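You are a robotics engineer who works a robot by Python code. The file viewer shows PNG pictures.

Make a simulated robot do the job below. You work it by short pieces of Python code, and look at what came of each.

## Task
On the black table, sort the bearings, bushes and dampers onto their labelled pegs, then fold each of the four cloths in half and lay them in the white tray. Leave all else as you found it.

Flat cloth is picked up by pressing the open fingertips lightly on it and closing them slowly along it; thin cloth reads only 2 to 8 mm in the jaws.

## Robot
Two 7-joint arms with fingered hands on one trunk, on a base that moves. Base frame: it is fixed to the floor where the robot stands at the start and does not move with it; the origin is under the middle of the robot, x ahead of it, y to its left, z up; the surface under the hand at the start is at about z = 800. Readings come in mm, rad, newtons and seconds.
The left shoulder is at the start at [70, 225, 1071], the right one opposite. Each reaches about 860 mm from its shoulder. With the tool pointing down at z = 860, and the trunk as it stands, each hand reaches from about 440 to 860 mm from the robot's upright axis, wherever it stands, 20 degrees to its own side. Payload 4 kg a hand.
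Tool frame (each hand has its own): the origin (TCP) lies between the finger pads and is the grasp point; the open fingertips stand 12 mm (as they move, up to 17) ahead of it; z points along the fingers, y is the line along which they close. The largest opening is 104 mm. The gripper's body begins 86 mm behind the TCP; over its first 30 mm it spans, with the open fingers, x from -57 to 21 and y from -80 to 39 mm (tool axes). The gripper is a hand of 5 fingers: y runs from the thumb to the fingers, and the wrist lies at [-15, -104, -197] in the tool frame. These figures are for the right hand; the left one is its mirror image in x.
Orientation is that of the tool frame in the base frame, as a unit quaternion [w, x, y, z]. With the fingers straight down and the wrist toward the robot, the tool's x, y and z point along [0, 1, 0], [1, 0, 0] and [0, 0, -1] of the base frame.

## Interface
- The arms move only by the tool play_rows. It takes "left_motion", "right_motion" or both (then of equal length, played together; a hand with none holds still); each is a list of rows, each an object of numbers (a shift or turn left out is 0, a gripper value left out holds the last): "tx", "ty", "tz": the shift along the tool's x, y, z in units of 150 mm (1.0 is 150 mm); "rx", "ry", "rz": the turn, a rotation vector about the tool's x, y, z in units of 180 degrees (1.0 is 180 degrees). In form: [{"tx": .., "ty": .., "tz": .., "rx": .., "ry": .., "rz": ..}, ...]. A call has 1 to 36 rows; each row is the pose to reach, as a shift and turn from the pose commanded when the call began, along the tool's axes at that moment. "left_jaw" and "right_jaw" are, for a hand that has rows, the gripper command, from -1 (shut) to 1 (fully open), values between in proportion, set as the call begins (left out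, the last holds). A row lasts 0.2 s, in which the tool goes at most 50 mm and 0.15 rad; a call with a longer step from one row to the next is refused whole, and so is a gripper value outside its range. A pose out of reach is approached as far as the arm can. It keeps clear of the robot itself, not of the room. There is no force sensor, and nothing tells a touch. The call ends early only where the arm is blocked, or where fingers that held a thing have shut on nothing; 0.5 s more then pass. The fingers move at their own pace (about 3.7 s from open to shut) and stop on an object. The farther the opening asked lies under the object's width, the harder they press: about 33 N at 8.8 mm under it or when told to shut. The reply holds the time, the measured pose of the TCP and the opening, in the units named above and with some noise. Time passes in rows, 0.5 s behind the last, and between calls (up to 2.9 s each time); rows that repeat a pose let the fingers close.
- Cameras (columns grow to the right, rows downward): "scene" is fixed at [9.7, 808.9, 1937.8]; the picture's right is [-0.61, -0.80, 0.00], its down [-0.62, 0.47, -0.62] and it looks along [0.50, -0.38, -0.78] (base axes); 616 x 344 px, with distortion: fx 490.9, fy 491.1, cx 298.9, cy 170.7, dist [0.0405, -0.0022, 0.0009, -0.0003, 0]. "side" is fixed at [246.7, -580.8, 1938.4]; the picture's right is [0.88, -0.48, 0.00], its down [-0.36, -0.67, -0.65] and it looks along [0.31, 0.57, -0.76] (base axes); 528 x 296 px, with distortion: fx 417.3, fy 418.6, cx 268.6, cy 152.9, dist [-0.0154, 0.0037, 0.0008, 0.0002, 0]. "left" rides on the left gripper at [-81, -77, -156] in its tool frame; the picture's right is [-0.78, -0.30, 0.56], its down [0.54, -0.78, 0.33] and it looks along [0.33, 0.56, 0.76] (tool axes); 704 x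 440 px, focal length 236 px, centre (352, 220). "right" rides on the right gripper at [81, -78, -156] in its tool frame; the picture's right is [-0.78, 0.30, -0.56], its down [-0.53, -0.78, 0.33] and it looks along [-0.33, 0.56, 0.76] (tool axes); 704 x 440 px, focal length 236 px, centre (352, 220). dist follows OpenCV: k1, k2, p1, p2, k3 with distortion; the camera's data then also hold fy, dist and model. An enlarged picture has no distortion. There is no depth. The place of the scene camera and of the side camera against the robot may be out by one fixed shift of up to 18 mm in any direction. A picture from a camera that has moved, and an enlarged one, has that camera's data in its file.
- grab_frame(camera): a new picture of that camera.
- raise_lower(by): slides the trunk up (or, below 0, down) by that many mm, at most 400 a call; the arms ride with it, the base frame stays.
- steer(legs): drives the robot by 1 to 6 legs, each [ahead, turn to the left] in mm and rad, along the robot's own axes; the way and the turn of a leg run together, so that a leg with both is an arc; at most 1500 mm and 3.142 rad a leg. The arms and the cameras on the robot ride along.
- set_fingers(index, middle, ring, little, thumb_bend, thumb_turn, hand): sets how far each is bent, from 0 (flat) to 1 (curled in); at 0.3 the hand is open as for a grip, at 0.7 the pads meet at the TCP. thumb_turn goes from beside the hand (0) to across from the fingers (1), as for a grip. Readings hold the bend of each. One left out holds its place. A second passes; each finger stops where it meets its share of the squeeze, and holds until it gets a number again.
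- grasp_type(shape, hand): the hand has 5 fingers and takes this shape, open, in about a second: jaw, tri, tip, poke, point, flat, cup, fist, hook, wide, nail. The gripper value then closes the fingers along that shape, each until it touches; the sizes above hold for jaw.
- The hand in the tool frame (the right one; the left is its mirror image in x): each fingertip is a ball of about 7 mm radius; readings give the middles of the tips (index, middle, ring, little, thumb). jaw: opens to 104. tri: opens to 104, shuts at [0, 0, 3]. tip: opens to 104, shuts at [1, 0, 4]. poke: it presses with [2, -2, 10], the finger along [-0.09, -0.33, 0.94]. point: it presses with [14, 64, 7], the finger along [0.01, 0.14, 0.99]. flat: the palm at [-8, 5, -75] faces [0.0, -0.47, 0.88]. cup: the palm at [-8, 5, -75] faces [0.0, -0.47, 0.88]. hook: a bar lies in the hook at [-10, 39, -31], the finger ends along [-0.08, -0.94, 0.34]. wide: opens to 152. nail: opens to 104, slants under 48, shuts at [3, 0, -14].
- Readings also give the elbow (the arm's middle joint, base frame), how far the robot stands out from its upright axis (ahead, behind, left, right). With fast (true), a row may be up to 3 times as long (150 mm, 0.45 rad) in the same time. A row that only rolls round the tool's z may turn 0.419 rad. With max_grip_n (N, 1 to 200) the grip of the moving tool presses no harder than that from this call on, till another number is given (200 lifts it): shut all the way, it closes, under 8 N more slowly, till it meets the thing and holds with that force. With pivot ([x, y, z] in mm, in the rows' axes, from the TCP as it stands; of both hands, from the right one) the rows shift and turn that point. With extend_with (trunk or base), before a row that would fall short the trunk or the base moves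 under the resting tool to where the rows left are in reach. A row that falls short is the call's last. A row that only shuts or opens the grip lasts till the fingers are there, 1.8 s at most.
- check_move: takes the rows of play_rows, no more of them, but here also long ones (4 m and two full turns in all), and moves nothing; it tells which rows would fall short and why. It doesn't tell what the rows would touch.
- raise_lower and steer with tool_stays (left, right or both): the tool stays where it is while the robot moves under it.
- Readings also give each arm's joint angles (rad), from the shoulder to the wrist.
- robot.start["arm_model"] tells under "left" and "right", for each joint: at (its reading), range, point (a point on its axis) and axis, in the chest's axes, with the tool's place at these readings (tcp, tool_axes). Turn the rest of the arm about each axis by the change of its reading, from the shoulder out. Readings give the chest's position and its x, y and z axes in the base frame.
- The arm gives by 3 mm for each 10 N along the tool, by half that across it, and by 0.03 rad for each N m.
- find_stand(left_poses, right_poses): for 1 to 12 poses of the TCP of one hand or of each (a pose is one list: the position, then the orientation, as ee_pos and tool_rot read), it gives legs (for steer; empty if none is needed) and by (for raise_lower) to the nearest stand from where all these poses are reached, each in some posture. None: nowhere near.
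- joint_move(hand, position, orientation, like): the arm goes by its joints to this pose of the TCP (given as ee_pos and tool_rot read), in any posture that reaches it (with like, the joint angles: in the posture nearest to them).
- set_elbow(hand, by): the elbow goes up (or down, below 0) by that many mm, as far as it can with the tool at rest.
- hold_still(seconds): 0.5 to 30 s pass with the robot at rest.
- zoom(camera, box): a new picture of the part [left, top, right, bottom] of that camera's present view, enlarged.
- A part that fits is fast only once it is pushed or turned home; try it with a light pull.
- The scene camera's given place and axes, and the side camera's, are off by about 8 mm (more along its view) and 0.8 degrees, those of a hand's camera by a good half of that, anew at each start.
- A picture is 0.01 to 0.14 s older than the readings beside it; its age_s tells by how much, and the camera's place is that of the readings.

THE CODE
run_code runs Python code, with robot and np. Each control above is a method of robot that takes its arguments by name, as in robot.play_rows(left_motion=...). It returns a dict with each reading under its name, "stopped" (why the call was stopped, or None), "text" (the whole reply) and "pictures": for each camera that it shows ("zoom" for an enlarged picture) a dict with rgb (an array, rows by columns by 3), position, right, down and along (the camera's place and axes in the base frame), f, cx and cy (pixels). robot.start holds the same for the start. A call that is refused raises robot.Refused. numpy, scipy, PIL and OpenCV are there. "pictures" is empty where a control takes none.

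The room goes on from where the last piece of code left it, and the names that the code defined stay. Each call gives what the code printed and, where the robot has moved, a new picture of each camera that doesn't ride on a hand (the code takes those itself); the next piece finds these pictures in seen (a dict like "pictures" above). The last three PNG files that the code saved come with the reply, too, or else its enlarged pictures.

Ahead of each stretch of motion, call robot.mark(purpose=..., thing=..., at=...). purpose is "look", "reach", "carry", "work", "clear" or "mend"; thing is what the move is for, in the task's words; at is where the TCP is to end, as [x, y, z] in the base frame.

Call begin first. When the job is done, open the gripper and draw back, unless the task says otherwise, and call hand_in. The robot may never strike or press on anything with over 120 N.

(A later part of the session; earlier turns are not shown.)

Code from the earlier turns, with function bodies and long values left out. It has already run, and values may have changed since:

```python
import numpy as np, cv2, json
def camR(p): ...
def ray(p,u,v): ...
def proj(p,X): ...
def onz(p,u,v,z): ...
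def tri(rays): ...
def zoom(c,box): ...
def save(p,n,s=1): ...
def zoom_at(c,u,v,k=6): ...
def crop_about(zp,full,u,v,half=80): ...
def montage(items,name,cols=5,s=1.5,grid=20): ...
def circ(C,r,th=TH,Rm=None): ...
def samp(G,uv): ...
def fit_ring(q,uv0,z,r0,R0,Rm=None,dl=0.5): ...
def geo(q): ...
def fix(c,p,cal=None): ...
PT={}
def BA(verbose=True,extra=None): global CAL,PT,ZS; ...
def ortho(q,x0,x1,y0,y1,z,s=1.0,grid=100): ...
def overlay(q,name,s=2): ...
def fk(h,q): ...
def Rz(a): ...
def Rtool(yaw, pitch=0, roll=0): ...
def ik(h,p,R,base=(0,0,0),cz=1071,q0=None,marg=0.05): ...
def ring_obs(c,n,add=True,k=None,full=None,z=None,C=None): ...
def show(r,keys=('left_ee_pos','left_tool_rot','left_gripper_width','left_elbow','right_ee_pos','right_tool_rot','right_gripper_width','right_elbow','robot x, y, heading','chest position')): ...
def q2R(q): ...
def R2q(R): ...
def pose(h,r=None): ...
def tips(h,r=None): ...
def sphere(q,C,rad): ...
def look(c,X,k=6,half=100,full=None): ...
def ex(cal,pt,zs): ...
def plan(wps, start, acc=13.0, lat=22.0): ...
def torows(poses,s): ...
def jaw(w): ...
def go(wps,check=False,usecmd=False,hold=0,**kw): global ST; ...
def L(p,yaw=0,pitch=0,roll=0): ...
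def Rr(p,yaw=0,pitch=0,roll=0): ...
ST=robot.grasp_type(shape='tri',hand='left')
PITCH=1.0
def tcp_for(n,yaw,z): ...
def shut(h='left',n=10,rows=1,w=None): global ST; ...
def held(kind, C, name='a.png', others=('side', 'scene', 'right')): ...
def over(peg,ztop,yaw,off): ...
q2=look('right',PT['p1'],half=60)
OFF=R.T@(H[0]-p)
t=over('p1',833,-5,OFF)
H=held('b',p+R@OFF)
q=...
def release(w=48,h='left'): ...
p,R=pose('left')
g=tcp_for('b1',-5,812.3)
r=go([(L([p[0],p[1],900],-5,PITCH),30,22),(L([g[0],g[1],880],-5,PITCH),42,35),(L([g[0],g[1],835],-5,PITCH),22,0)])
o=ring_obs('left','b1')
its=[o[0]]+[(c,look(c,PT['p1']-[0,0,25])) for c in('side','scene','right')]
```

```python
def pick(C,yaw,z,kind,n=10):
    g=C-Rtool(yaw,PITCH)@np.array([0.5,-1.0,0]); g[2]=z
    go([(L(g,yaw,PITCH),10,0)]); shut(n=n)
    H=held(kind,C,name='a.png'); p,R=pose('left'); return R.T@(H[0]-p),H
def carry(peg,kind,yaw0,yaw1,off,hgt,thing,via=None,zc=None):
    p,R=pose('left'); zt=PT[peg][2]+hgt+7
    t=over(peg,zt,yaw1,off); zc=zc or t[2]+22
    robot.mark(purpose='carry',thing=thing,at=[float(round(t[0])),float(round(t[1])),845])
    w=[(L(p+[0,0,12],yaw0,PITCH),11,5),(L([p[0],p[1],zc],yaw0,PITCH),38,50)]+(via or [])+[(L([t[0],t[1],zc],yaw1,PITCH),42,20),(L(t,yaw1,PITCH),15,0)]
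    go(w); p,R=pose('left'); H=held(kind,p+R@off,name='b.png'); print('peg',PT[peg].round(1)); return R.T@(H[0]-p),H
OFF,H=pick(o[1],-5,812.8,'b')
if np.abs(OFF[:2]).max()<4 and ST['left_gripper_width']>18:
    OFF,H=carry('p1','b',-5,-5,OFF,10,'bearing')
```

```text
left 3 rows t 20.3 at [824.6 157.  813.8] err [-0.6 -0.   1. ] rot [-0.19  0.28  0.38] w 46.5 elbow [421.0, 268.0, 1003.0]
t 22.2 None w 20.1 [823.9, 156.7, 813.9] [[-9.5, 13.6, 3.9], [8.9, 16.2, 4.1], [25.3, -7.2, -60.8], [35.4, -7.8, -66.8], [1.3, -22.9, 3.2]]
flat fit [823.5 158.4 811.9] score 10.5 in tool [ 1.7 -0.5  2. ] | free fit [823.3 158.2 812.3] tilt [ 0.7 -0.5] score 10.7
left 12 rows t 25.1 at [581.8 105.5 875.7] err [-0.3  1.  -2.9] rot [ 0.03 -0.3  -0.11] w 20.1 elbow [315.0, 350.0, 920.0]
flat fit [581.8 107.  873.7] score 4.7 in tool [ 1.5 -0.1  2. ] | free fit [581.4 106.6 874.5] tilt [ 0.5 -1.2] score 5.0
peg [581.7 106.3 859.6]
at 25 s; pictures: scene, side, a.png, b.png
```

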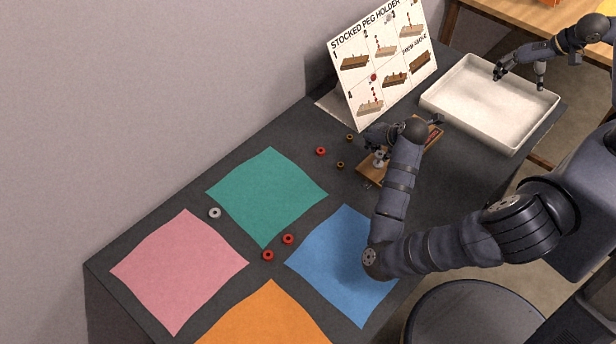

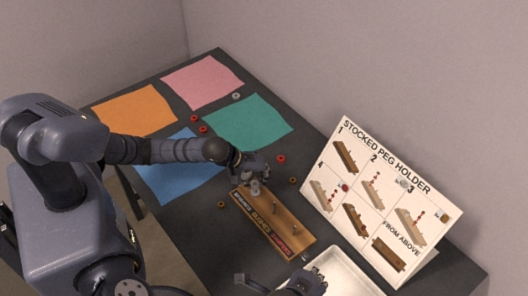

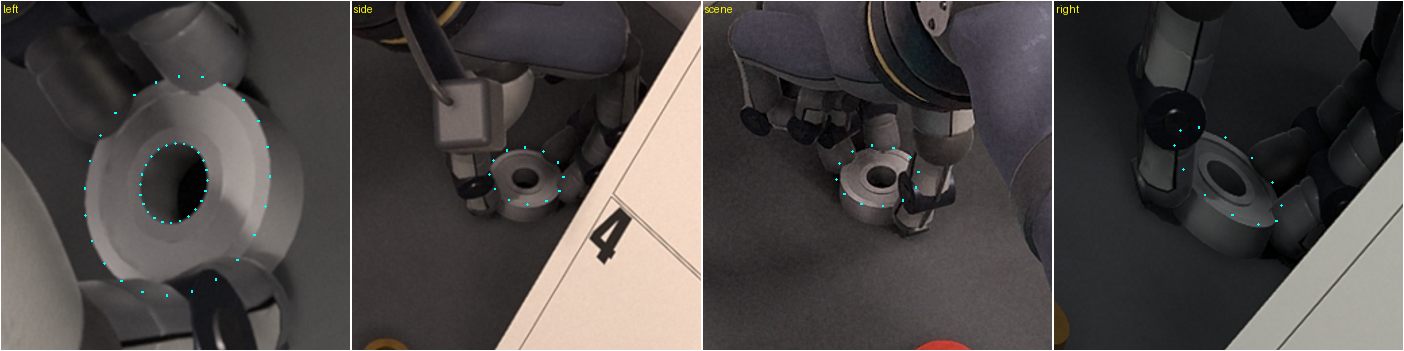

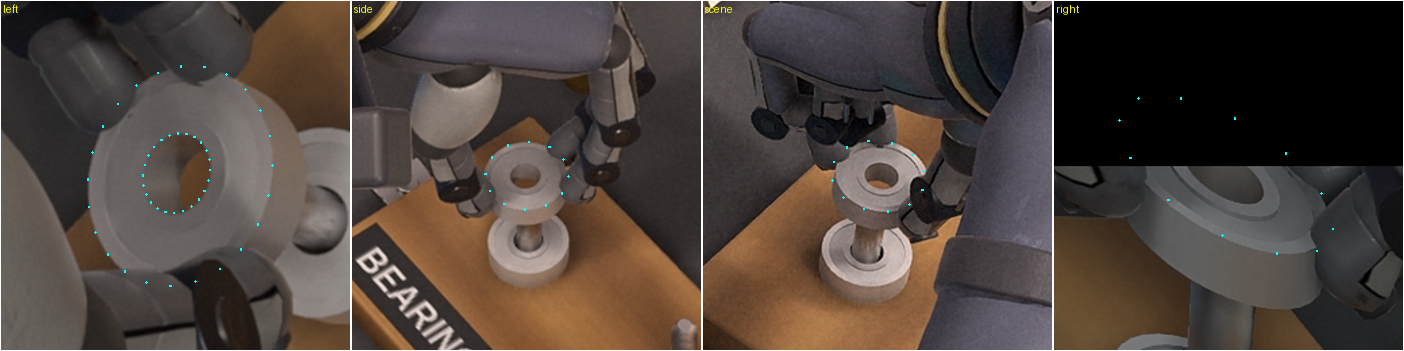

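```python
def place(peg,kind,yaw,off,hgt,ztop):
    t=over(peg,ztop,yaw,off); t1=over(peg,PT[peg][2]+hgt-10,yaw,off)
    go(([(L(t1,yaw,PITCH),9,0)] if t1[2]>t[2]+3 else [])+[(L(t,yaw,PITCH),13,0)])
    p,R=pose('left'); H=held(kind,p+R@off,name='a.png')
    ok=np.linalg.norm(H[0][:2]-PT[peg][:2])<2.2 and abs(p[2]-t[2])<3
    print('on peg',ok); return ok
def next_ring(n,yaw0,yaw1,peg,w,wnext,thing0,thing,zh=835,via=None):
    p,R=pose('left'); zc=PT[peg][2]+40
    robot.mark(purpose='clear',thing=thing0,at=[float(round(p[0])),float(round(p[1])),float(round(zc))])
    release(w); p,R=pose('left')
    g=tcp_for(n,yaw1,812.3)
    robot.mark(purpose='reach',thing=thing,at=[float(round(g[0])),float(round(g[1])),815])
    kw={} if wnext==w else dict(left_jaw=jaw(wnext))
    go([(L([p[0],p[1],zc],yaw0,PITCH),30,20)]+(via or [])+[(L([g[0],g[1],max(zh+45,zc-25)],yaw1,PITCH),44,35),(L([g[0],g[1],zh],yaw1,PITCH),22,0)],**kw)
    o=ring_obs('left',n)
    its=[o[0]]+[(c,look(c,PT[peg]-[0,0,25],k=6 if c!='right' else 3)) for c in('side','scene','right')]
    montage(its,'b.png',cols=4,s=1.5); return o
if place('p1','b',-5,OFF,10,842.5):
    o=next_ring('b3',-5,20,'p1',48,48,'bearing','bearing')
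    save(robot.grab_frame(camera='left')['pictures']['left'],'c.png',1.2)
```

```text
left 4 rows t 26.4 at [581.9 105.  845.3] err [0.2 0.2 0.8] rot [ 0.03 -0.3  -0.11] w 20.1 elbow [300.0, 353.0, 912.0]
flat fit [581.9 106.6 843.3] score 6.4 in tool [ 1.6 -0.2  2. ] | free fit [581.  105.8 845.1] tilt [ 0.2 -0.1] score 6.6
on peg True
t 28.0 None w 47.1 [582.1, 104.7, 845.1] [[-9.5, 30.6, 5.5], [9.0, 31.1, 3.9], [25.0, -7.0, -55.7], [36.5, -8.2, -62.9], [0.0, -32.2, 2.7]]
left 18 rows t 32.1 at [730.7 566.1 834.3] err [ 0.4  0.3 -0.7] rot [0.02 0.26 0.11] w 46.8 elbow [331.0, 444.0, 1014.0]
left b3 [0.7 1.2 0. ] 5.84 16.11 10.9 True
at 32 s; pictures: scene, side, a.png, b.png, c.png
```

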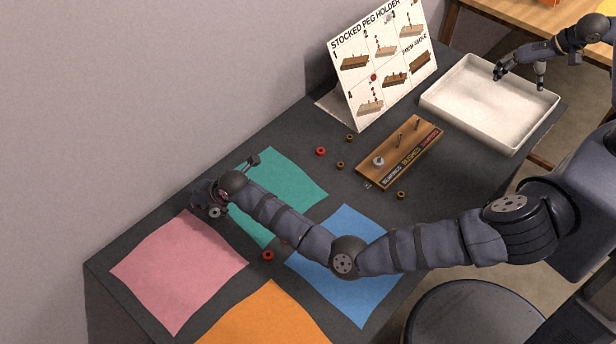

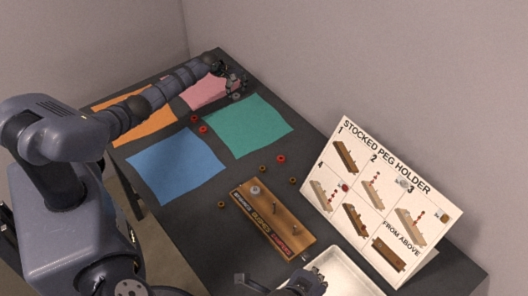

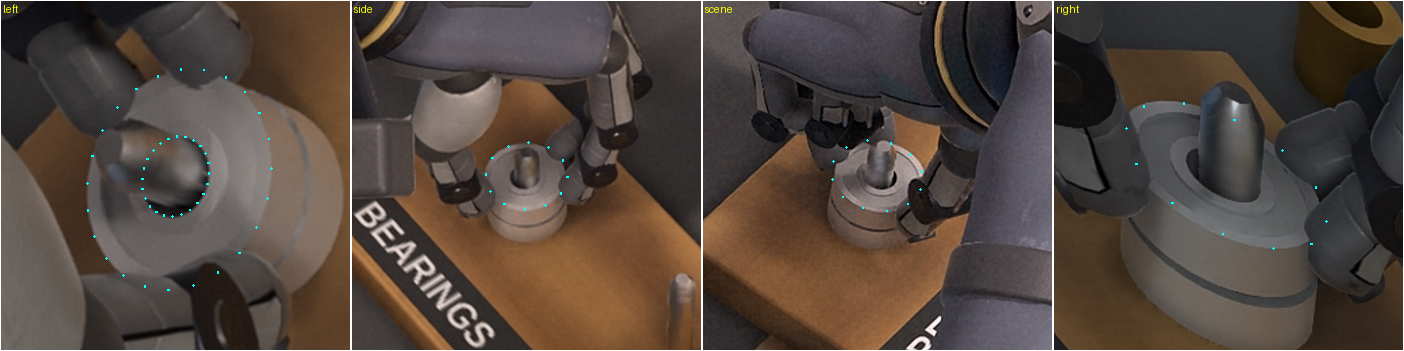

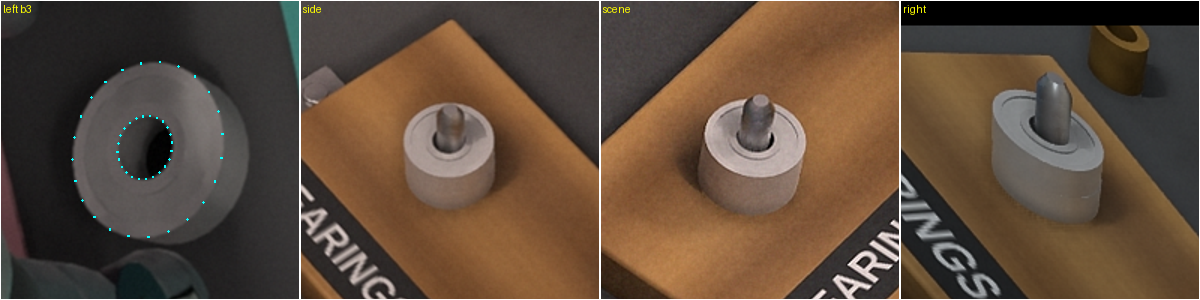

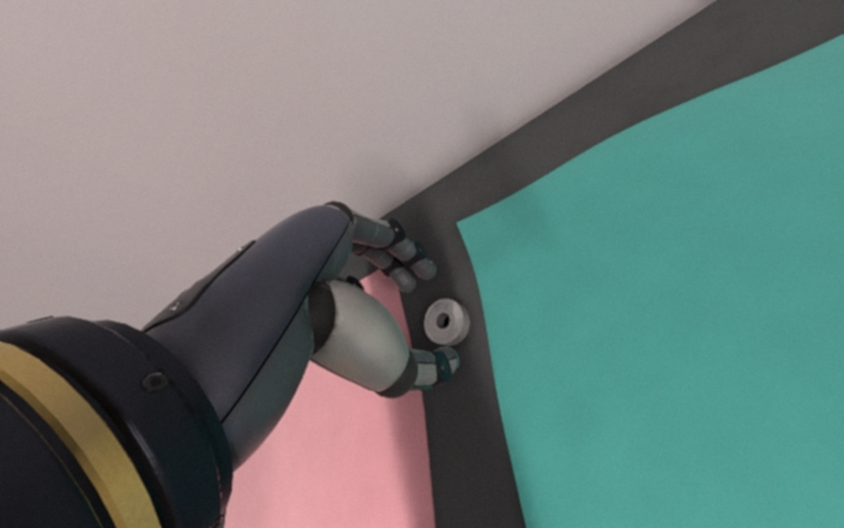

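```python
OFF,H=pick(o[1],20,813.8,'b')
if np.abs(OFF[:2]).max()<4 and ST['left_gripper_width']>17:
    OFF,H=carry('p1','b',20,0,OFF,10,'bearing')
```

```text
left 3 rows t 33.2 at [732.9 566.8 813.8] err [-0.1 -0.4  0. ] rot [-0.07  0.33 -0.05] w 46.8 elbow [336.0, 437.0, 1010.0]
t 34.9 None w 24.2 [732.6, 567.1, 813.4] [[-9.4, 16.0, 4.2], [8.2, 18.3, 3.6], [23.4, -7.1, -59.6], [35.1, -8.4, -65.5], [0.2, -22.8, 2.3]]
flat fit [732.8 567.8 811.9] score 8.9 in tool [0.6 0.4 1.5] | free fit [732.8 567.7 812.1] tilt [0.4 1.5] score 9.0
left 18 rows t 38.9 at [579.  105.9 877.1] err [-2.3  0.2 -1.1] rot [ 0.   -0.46 -0.16] w 22.9 elbow [318.0, 345.0, 919.0]
flat fit [579.2 107.  875.6] score 5.3 in tool [1.1 0.1 1.5] | free fit [579.  106.8 876. ] tilt [0.7 0.1] score 5.3
peg [581.7 106.3 859.6]
at 39 s; pictures: scene, side, a.png, b.png
```

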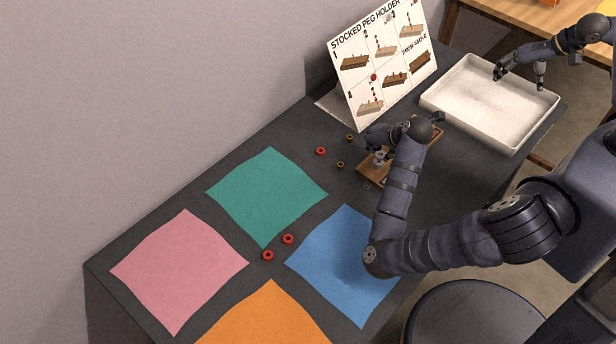

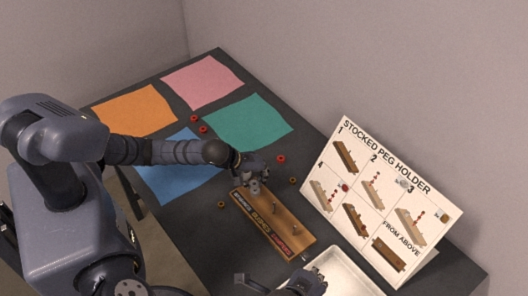

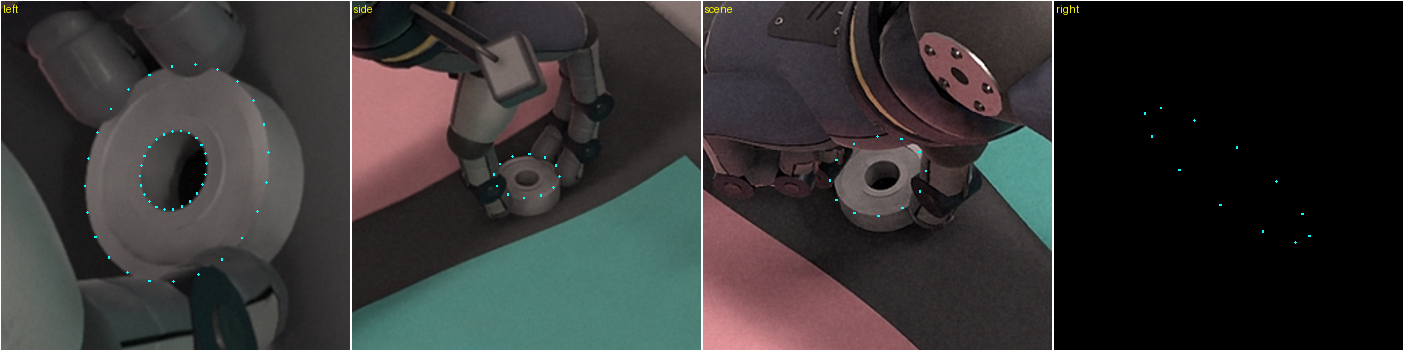

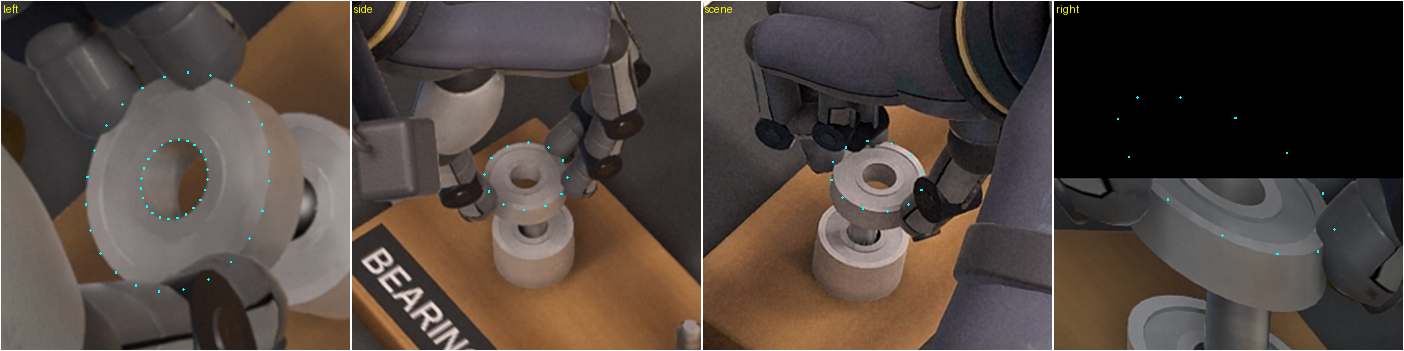

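```python
def place(peg,kind,yaw,off,hgt,ztop):
    p,R=pose('left'); t=over(peg,ztop,yaw,off); t1=over(peg,PT[peg][2]+hgt-10,yaw,off); t0=over(peg,PT[peg][2]+hgt+2.5,yaw,off)
    w=[(L(t0,yaw,PITCH),6,1)] if np.linalg.norm((p-t0)[:2])>1.2 and p[2]>t0[2] else []
    go(w+([(L(t1,yaw,PITCH),9,0)] if t1[2]>t[2]+3 else [])+[(L(t,yaw,PITCH),13 if t1[2]>t[2]+10 else 8,0)])
    p,R=pose('left'); H=held(kind,p+R@off,name='a.png')
    ok=np.linalg.norm(H[0][:2]-PT[peg][:2])<2.2 and abs(p[2]-t[2])<3
    print('on peg',ok); return ok
if place('p1','b',0,OFF,10,852.3):
    o=next_ring('u2',0,0,'p1',46,36,'bearing','bush',zh=843)
    save(robot.grab_frame(camera='left')['pictures']['left'],'c.png',1.2)
```

```text
left 4 rows t 40.0 at [581.6 105.1 854.2] err [ 0.1 -0.1  0.4] rot [ 0.   -0.3  -0.16] w 22.9 elbow [308.0, 347.0, 913.0]
flat fit [581.9 106.2 852.7] score 6.2 in tool [1.1 0.3 1.5] | free fit [581.3 105.6 853.9] tilt [0.4 0.3] score 6.3
on peg True
t 41.7 None w 45.0 [581.7, 105.1, 854.2] [[-8.4, 29.4, 4.0], [9.3, 30.0, 4.0], [25.2, -7.5, -57.0], [37.4, -9.4, -61.8], [-0.1, -31.1, 2.4]]
left 9 rows t 43.9 at [649.9 189.7 842.3] err [ 0.1  0.8 -0.7] rot [-0.08  0.43 -0.16] w 36.0 elbow [310.0, 382.0, 934.0]
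left u2 [0.8 0.2 0. ] 5.87 10.05 13.6 True
at 44 s; pictures: scene, side, a.png, b.png, c.png
```

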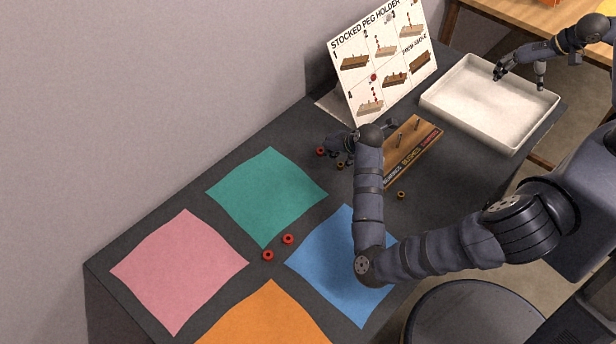

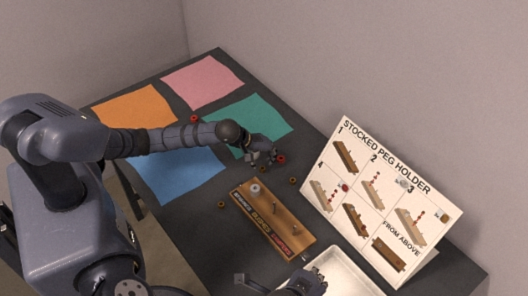

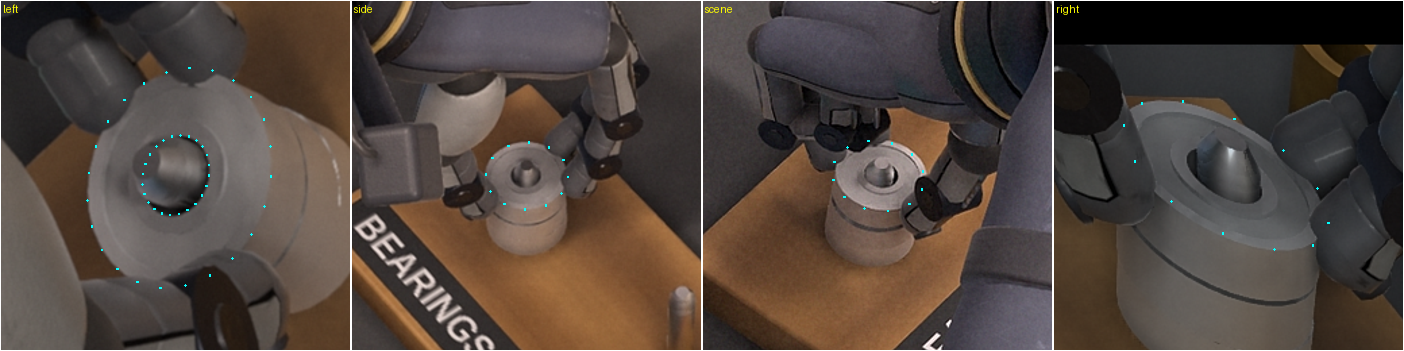

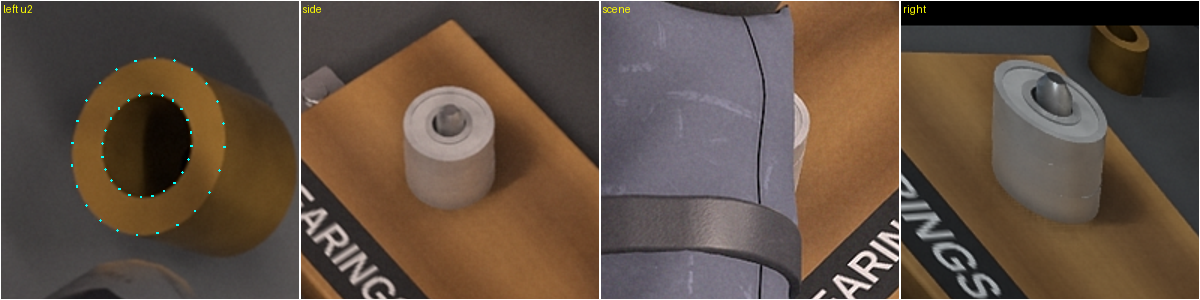

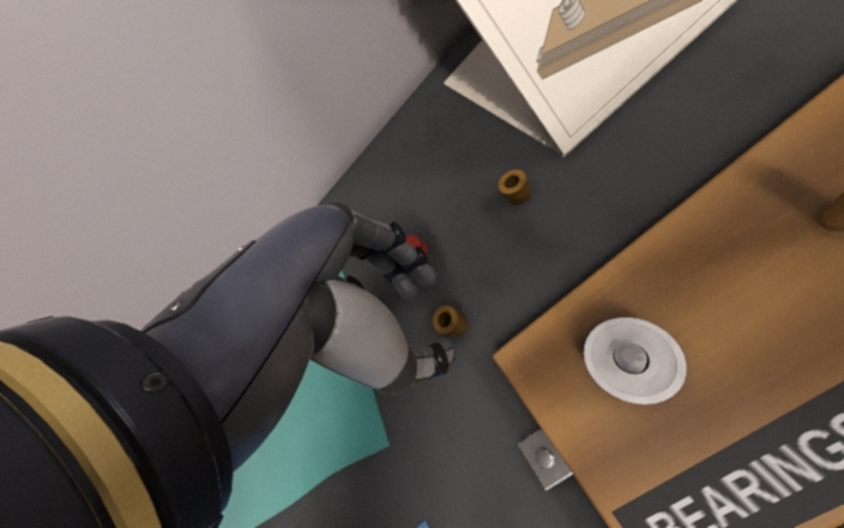

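```python
OFF,H=pick(o[1],0,816.5,'u')
if np.abs(OFF[:2]).max()<4 and ST['left_gripper_width']>6:
    OFF,H=carry('p2','u',0,-8,OFF,18,'bush')
```

```text
left 4 rows t 45.0 at [651.5 188.3 816.4] err [-1.1 -0.4 -0.1] rot [0.32 0.19 0.33] w 36.0 elbow [303.0, 378.0, 926.0]
t 46.9 None w 11.8 [651.4, 188.6, 817.0] [[-8.6, 13.2, 4.4], [9.4, 13.2, 3.4], [25.2, -6.9, -60.0], [35.6, -7.9, -66.6], [0.1, -15.3, 4.0]]
flat fit [653.9 189.  819.7] score 9.6 in tool [ 0.3  2.5 -2.7] | free fit [653.9 189.  819.7] tilt [0.3 0.5] score 9.6
left 11 rows t 49.5 at [596.4  12.8 906.3] err [-0.  -0.2  0.2] rot [-0.24  0.2  -0.12] w 11.8 elbow [377.0, 289.0, 950.0]
flat fit [598.7  13.  909. ] score 7.4 in tool [ 0.5  2.3 -2.7] | free fit [598.8  13.1 908.8] tilt [-0.   1.5] score 7.5
peg [598.9  13.  883.8]
at 50 s; pictures: scene, side, a.png, b.png
```

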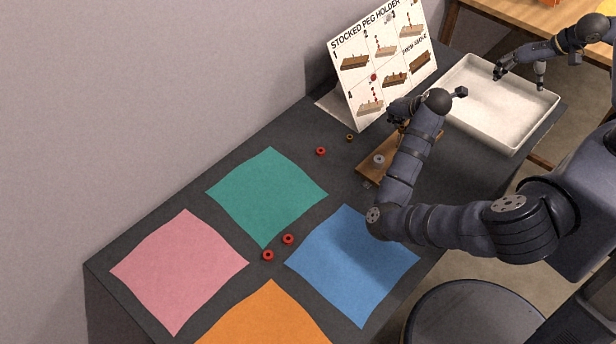

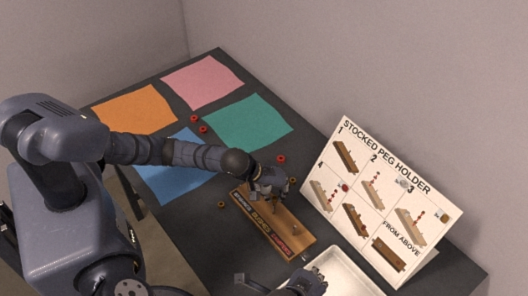

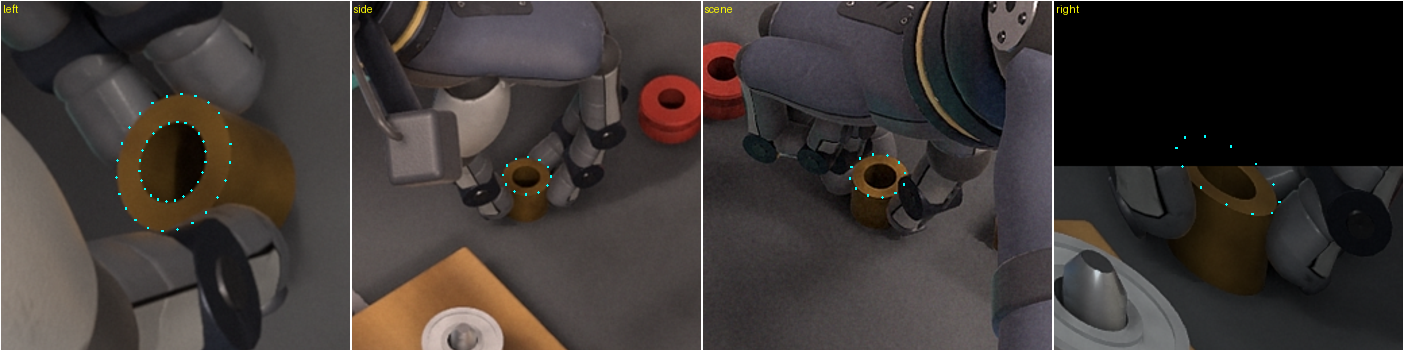

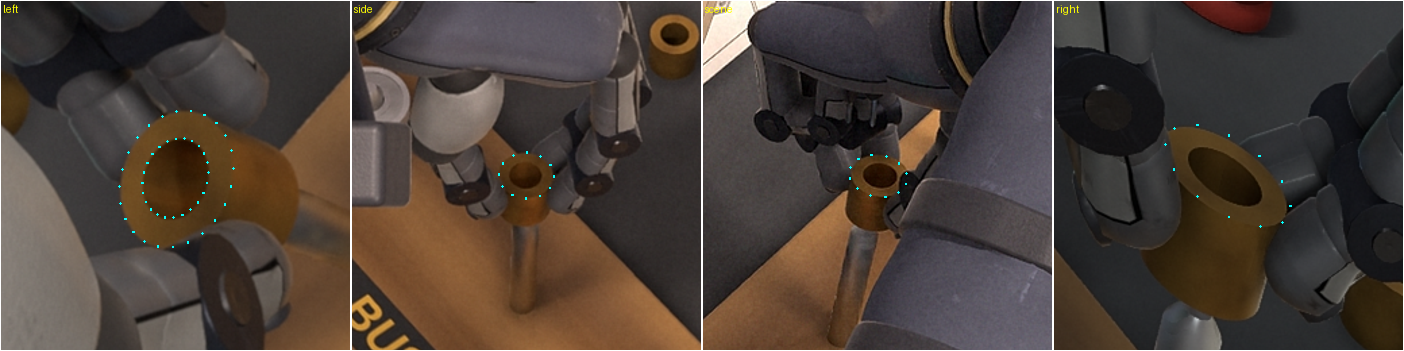

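```python
if place('p2','u',-8,OFF,18,842.0):
    o=next_ring('u1',-8,18,'p2',36,36,'bush','bush',zh=843)
    save(robot.grab_frame(camera='left')['pictures']['left'],'c.png',1.2)
```

```text
left 7 rows t 51.3 at [597.8  12.9 838.7] err [ 1.1  0.1 -0.6] rot [ 0.06 -0.14 -0.11] w 11.8 elbow [350.0, 297.0, 926.0]
flat fit [600.   13.2 841.4] score 6.7 in tool [ 0.6  2.2 -2.7] | free fit [599.8  13.  841.7] tilt [-0.5  0.9] score 6.7
on peg True
t 52.7 None w 35.0 [597.6, 13.0, 839.0] [[-8.7, 24.7, 3.8], [9.1, 24.7, 3.9], [25.3, -7.1, -55.5], [36.5, -7.4, -61.8], [0.1, -25.8, 3.2]]
left 12 rows t 55.6 at [715.5  98.5 843.9] err [-0.6  1.   0.9] rot [-0.09  0.08  0.07] w 35.0 elbow [388.0, 283.0, 959.0]
left u1 [1.3 0.6 0. ] 5.87 10.06 13.3 True
at 56 s; pictures: scene, side, a.png, b.png, c.png
```

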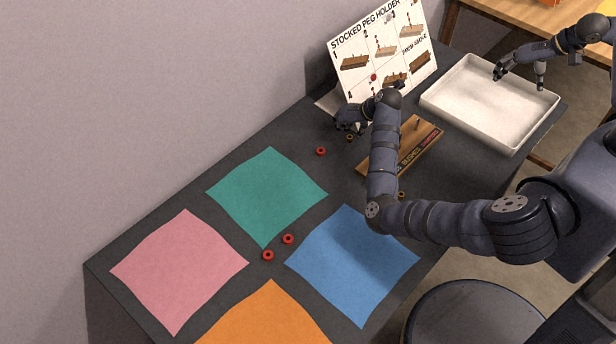

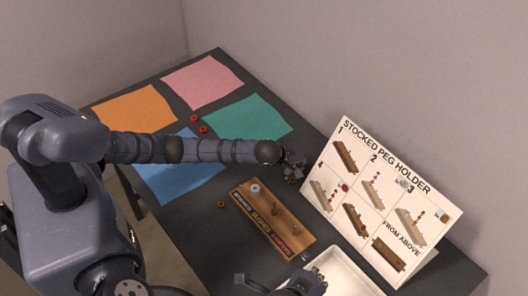

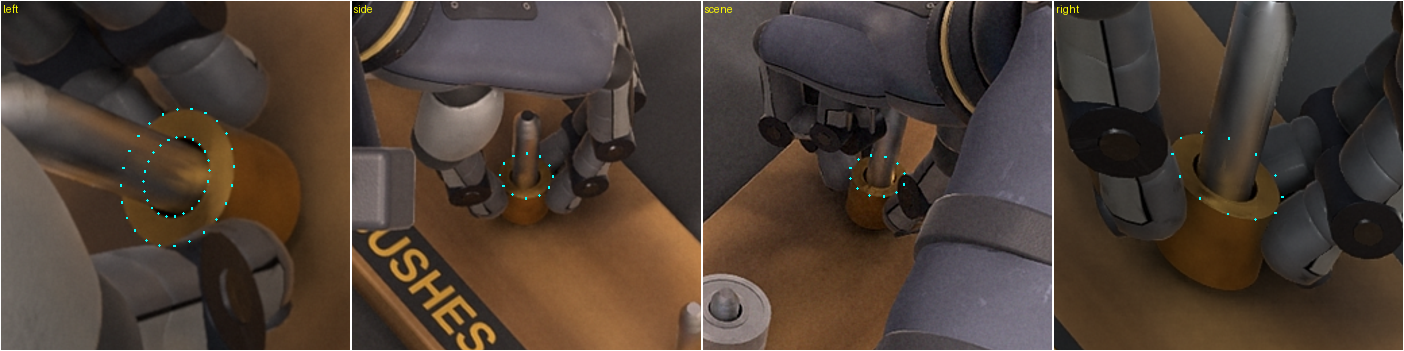

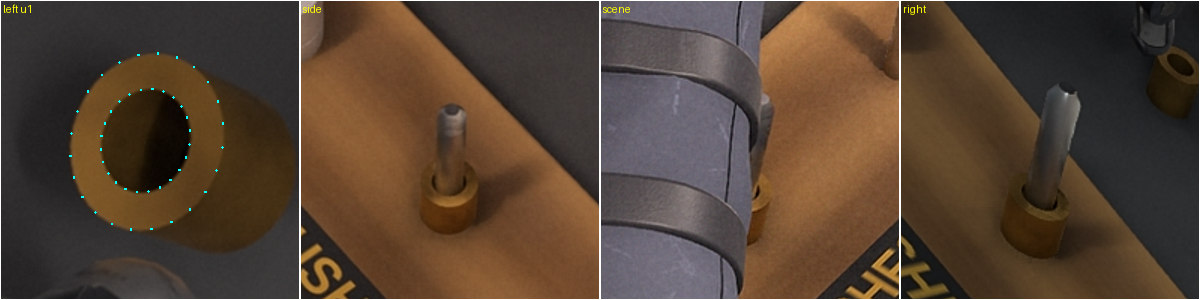

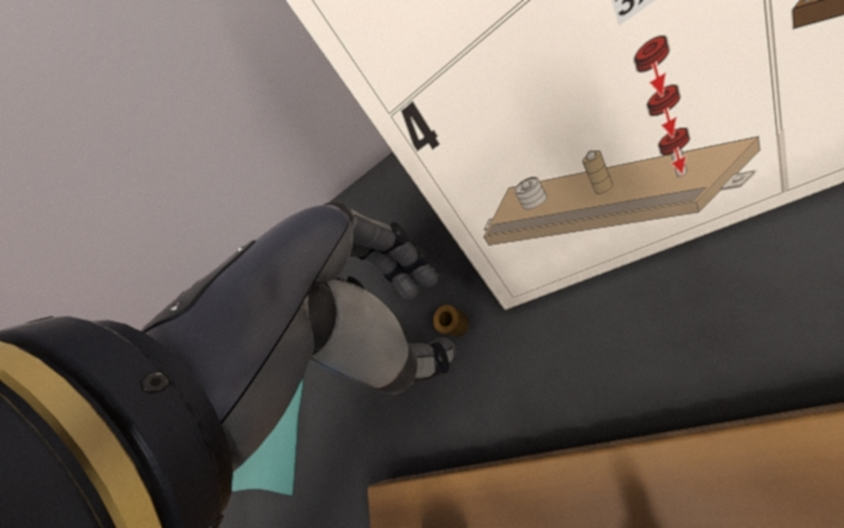

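```python
def pick(C,yaw,z,kind,n=10):
    g=C-Rtool(yaw,PITCH)@np.array([0.5,1.5 if kind=='u' else 0.,0]); g[2]=z
    go([(L(g,yaw,PITCH),10,0)]); shut(n=n)
    H=held(kind,C,name='a.png'); p,R=pose('left'); return R.T@(H[0]-p),H
OFF,H=pick(o[1],18,816.5,'u')
if np.abs(OFF[:2]).max()<4 and ST['left_gripper_width']>6:
    OFF,H=carry('p2','u',18,0,OFF,18,'bush')
```

```text
left 4 rows t 56.7 at [716.8  97.1 815.8] err [-0.3 -0.4 -0.7] rot [-0.09  0.08  0.07] w 35.0 elbow [381.0, 279.0, 951.0]
t 58.6 None w 10.8 [717.1, 96.9, 816.2] [[-9.1, 11.8, 3.9], [8.6, 13.5, 4.0], [24.2, -6.9, -61.4], [35.6, -7.8, -66.4], [-1.6, -14.4, 3.2]]
flat fit [719.   99.  819.7] score 9.9 in tool [ 1.4  2.5 -3.5] | free fit [718.8  98.7 820.2] tilt [-0.7  1. ] score 9.9
left 10 rows t 61.0 at [595.5  11.4 903.8] err [-0.9 -0.2 -1.5] rot [ 0.4  -0.38  0.17] w 10.8 elbow [385.0, 282.0, 956.0]
flat fit [597.7  13.2 907.4] score 7.1 in tool [ 1.9  2.3 -3.5] | free fit [597.1  12.7 908.4] tilt [-3.1 -0. ] score 7.2
peg [598.9  13.  883.8]
at 61 s; pictures: scene, side, a.png, b.png
```

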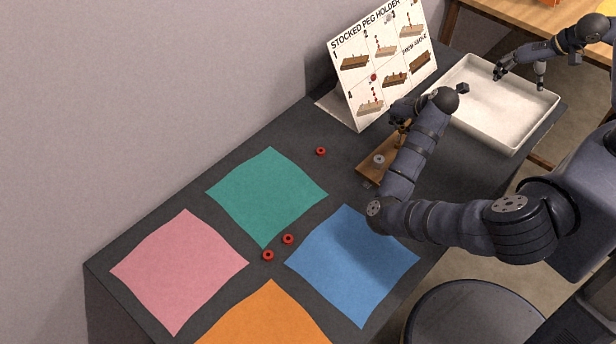

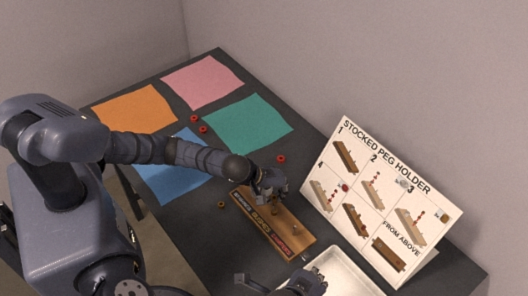

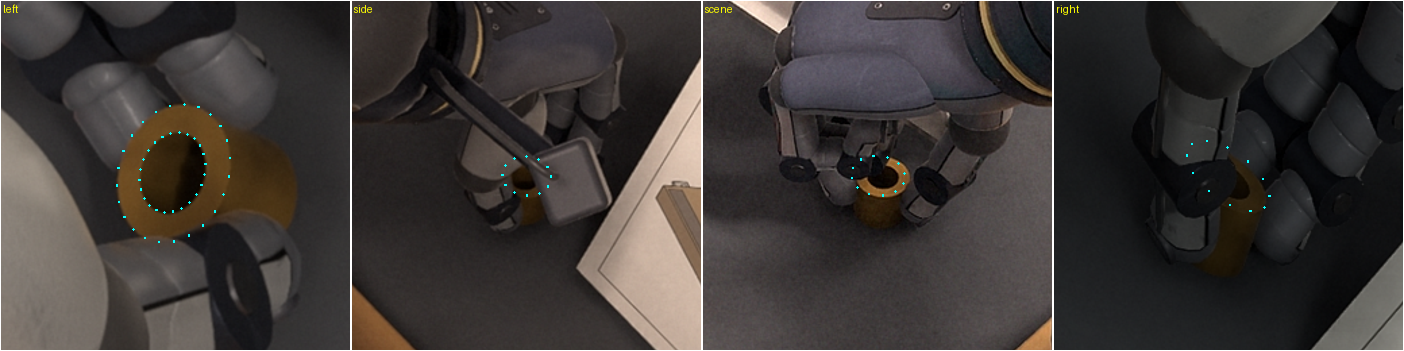

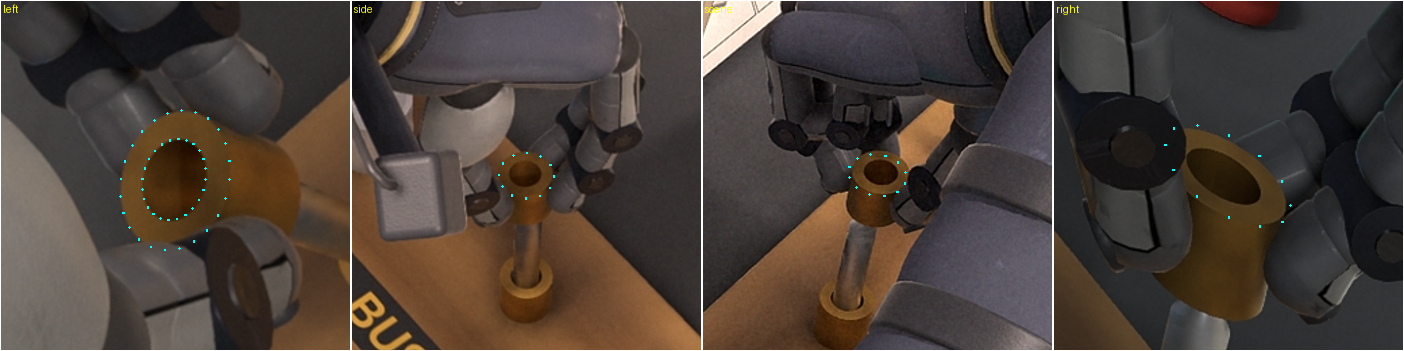

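```python
if place('p2','u',0,OFF,18,859.5):
    o=next_ring('u3',0,-10,'p2',36,36,'bush','bush',zh=843)
    save(robot.grab_frame(camera='left')['pictures']['left'],'c.png',1.2)
```

```text
left 5 rows t 62.5 at [597.4  11.4 856.2] err [0.7 0.2 0.2] rot [ 0.    0.03 -0.32] w 10.8 elbow [367.0, 289.0, 938.0]
flat fit [599.2  12.9 859.7] score 7.1 in tool [ 1.5  1.9 -3.5] | free fit [597.7  11.5 862.4] tilt [-2.3  1.3] score 7.2
on peg True
t 64.0 None w 35.0 [597.4, 11.1, 856.8] [[-9.3, 24.4, 4.4], [7.8, 25.2, 3.3], [25.0, -7.3, -57.8], [37.0, -9.4, -62.1], [0.0, -25.4, 3.1]]
left 12 rows t 66.9 at [466.3 121.9 842.1] err [-0.9 -0.4 -0.9] rot [-0.16 -0.04  0.18] w 35.0 elbow [255.0, 430.0, 938.0]
left u3 [ 0.2 -0.   0. ] 5.86 10.06 14.7 True
at 67 s; pictures: scene, side, a.png, b.png, c.png
```

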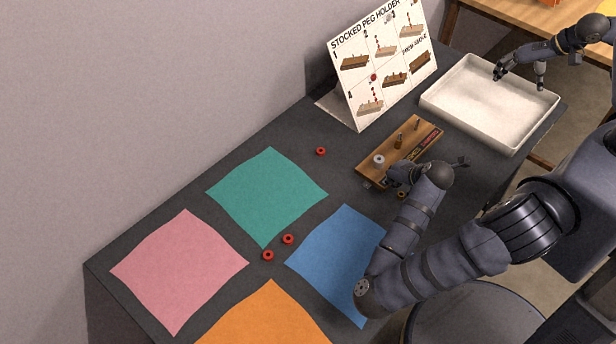

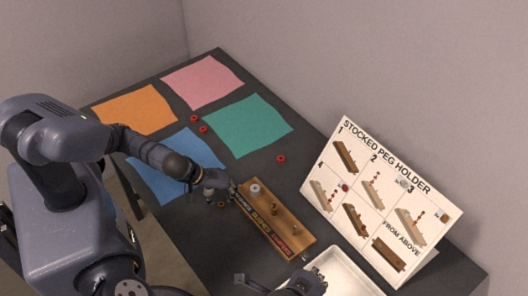

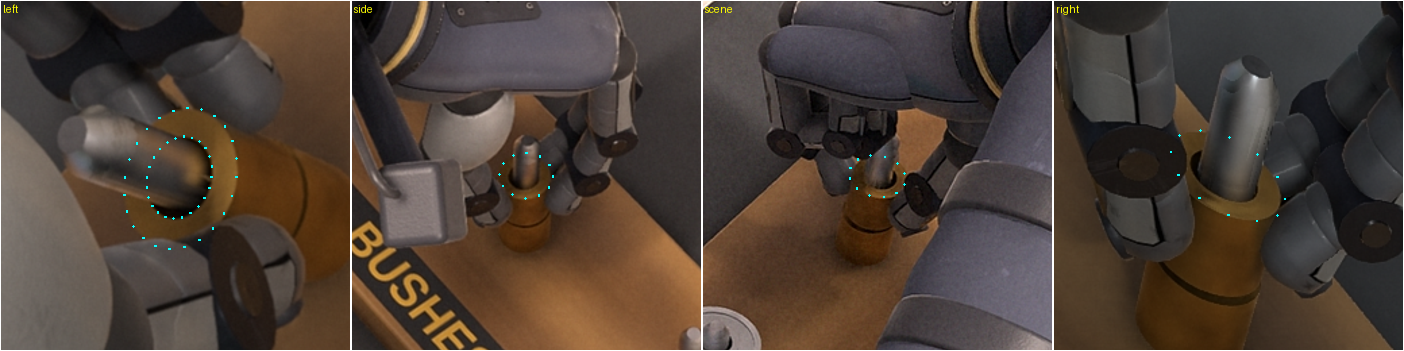

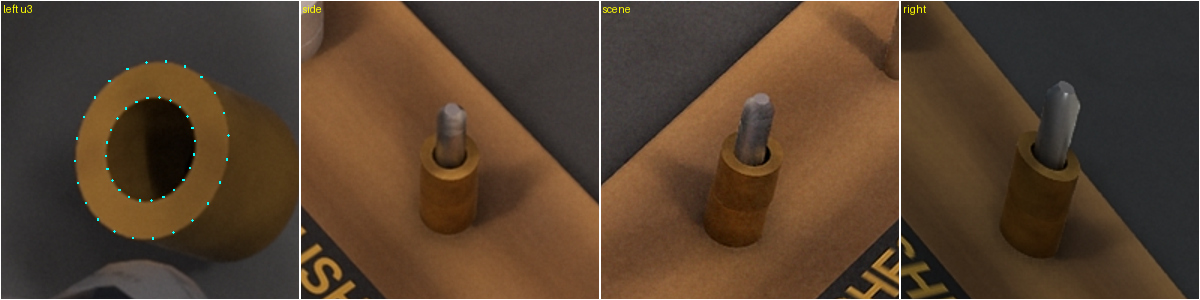

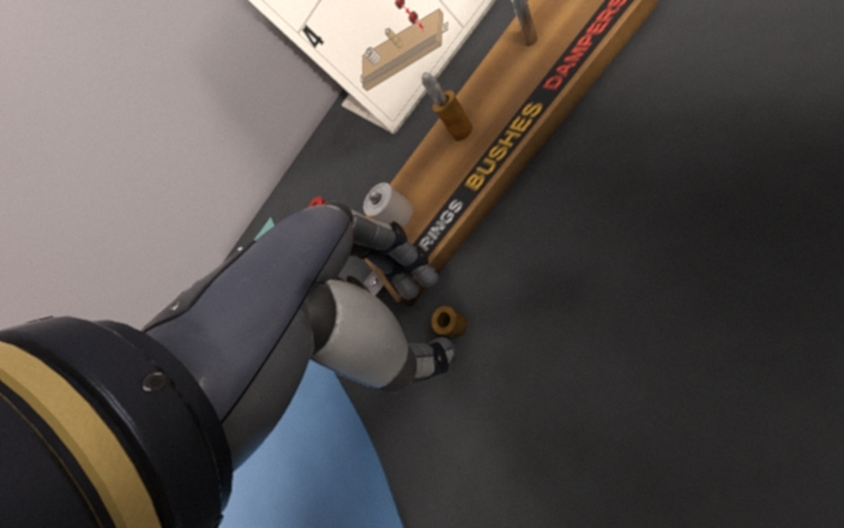

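```python
fl=robot.grab_frame(camera='left')['pictures']['left']
z=zoom('left',[300,170,440,320]); save(z,'a.png',1.5)
im=ortho(fix('left',z),430,560,60,190,821,6,grid=20); save(im,'b.png')
T=tips('left'); print(T.round(1))
q=look('side',T[0],half=130); q2=look('right',T[0],k=3,half=130)
montage([('side',q),('right',q2)],'c.png',cols=2,s=2)
```

```text
[[488.8 108.6 838.2]
 [492.5 125.3 839.3]
 [462.5 147.9 897.9]
 [462.2 160.3 903.9]
 [441.3 126.2 838.5]]
at 67 s; pictures: a.png, b.png, c.png
```

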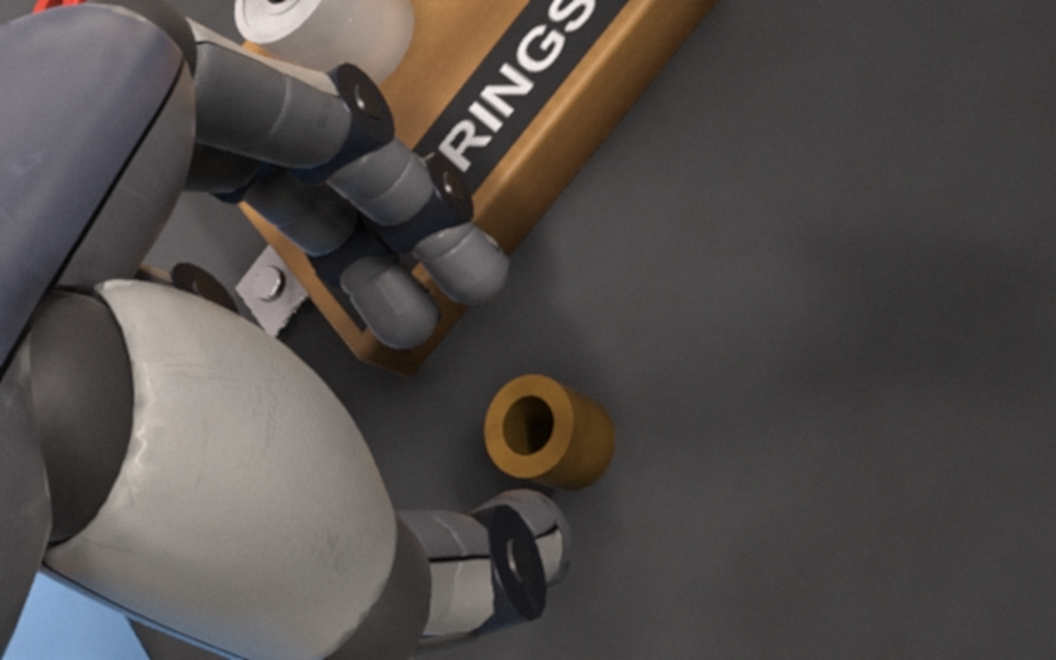

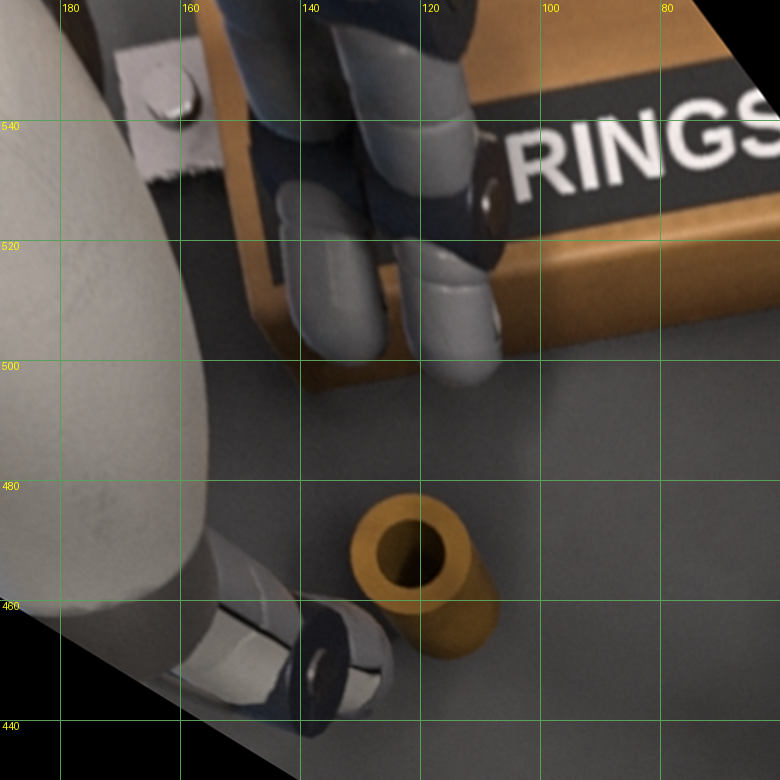

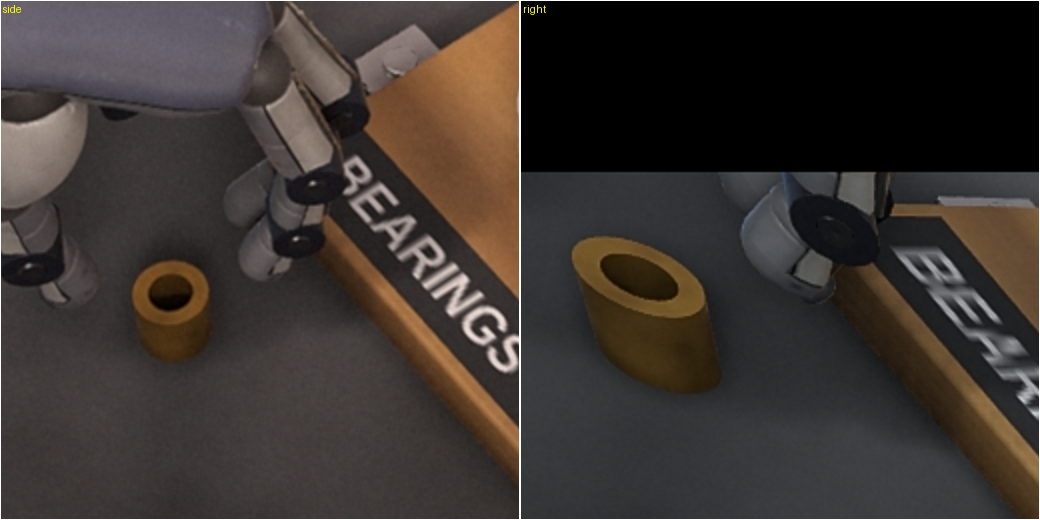

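```python
OFF,H=pick(o[1],-10,818.3,'u')
if np.abs(OFF[:2]).max()<4 and ST['left_gripper_width']>6:
    OFF,H=carry('p2','u',-10,-8,OFF,18,'bush')
```

```text
left 3 rows t 68.0 at [466.4 121.7 819.4] err [-0.4 -0.1  1.1] rot [-0.25 -0.12  0.18] w 35.3 elbow [244.0, 432.0, 934.0]
t 69.7 None w 11.5 [467.6, 121.6, 818.3] [[-8.2, 12.1, 3.3], [8.4, 13.0, 4.5], [25.4, -6.6, -59.7], [35.6, -7.9, -64.4], [-0.2, -13.8, 3.3]]
flat fit [470.5 121.4 819.6] score 10.3 in tool [ 0.3  2.9 -1.3] | free fit [471.5 122.1 818. ] tilt [2.6 1.7] score 10.7
left 11 rows t 72.3 at [595.3  12.8 908. ] err [-0.7 -0.3  0.5] rot [ 0.14 -0.23 -0.44] w 10.8 elbow [384.0, 298.0, 960.0]
flat fit [598.1  13.3 909.4] score 5.8 in tool [ 0.9  2.8 -1.3] | free fit [600.4  14.7 905.9] tilt [4.9 1.2] score 6.0
peg [598.9  13.  883.8]
at 72 s; pictures: scene, side, a.png, b.png
```

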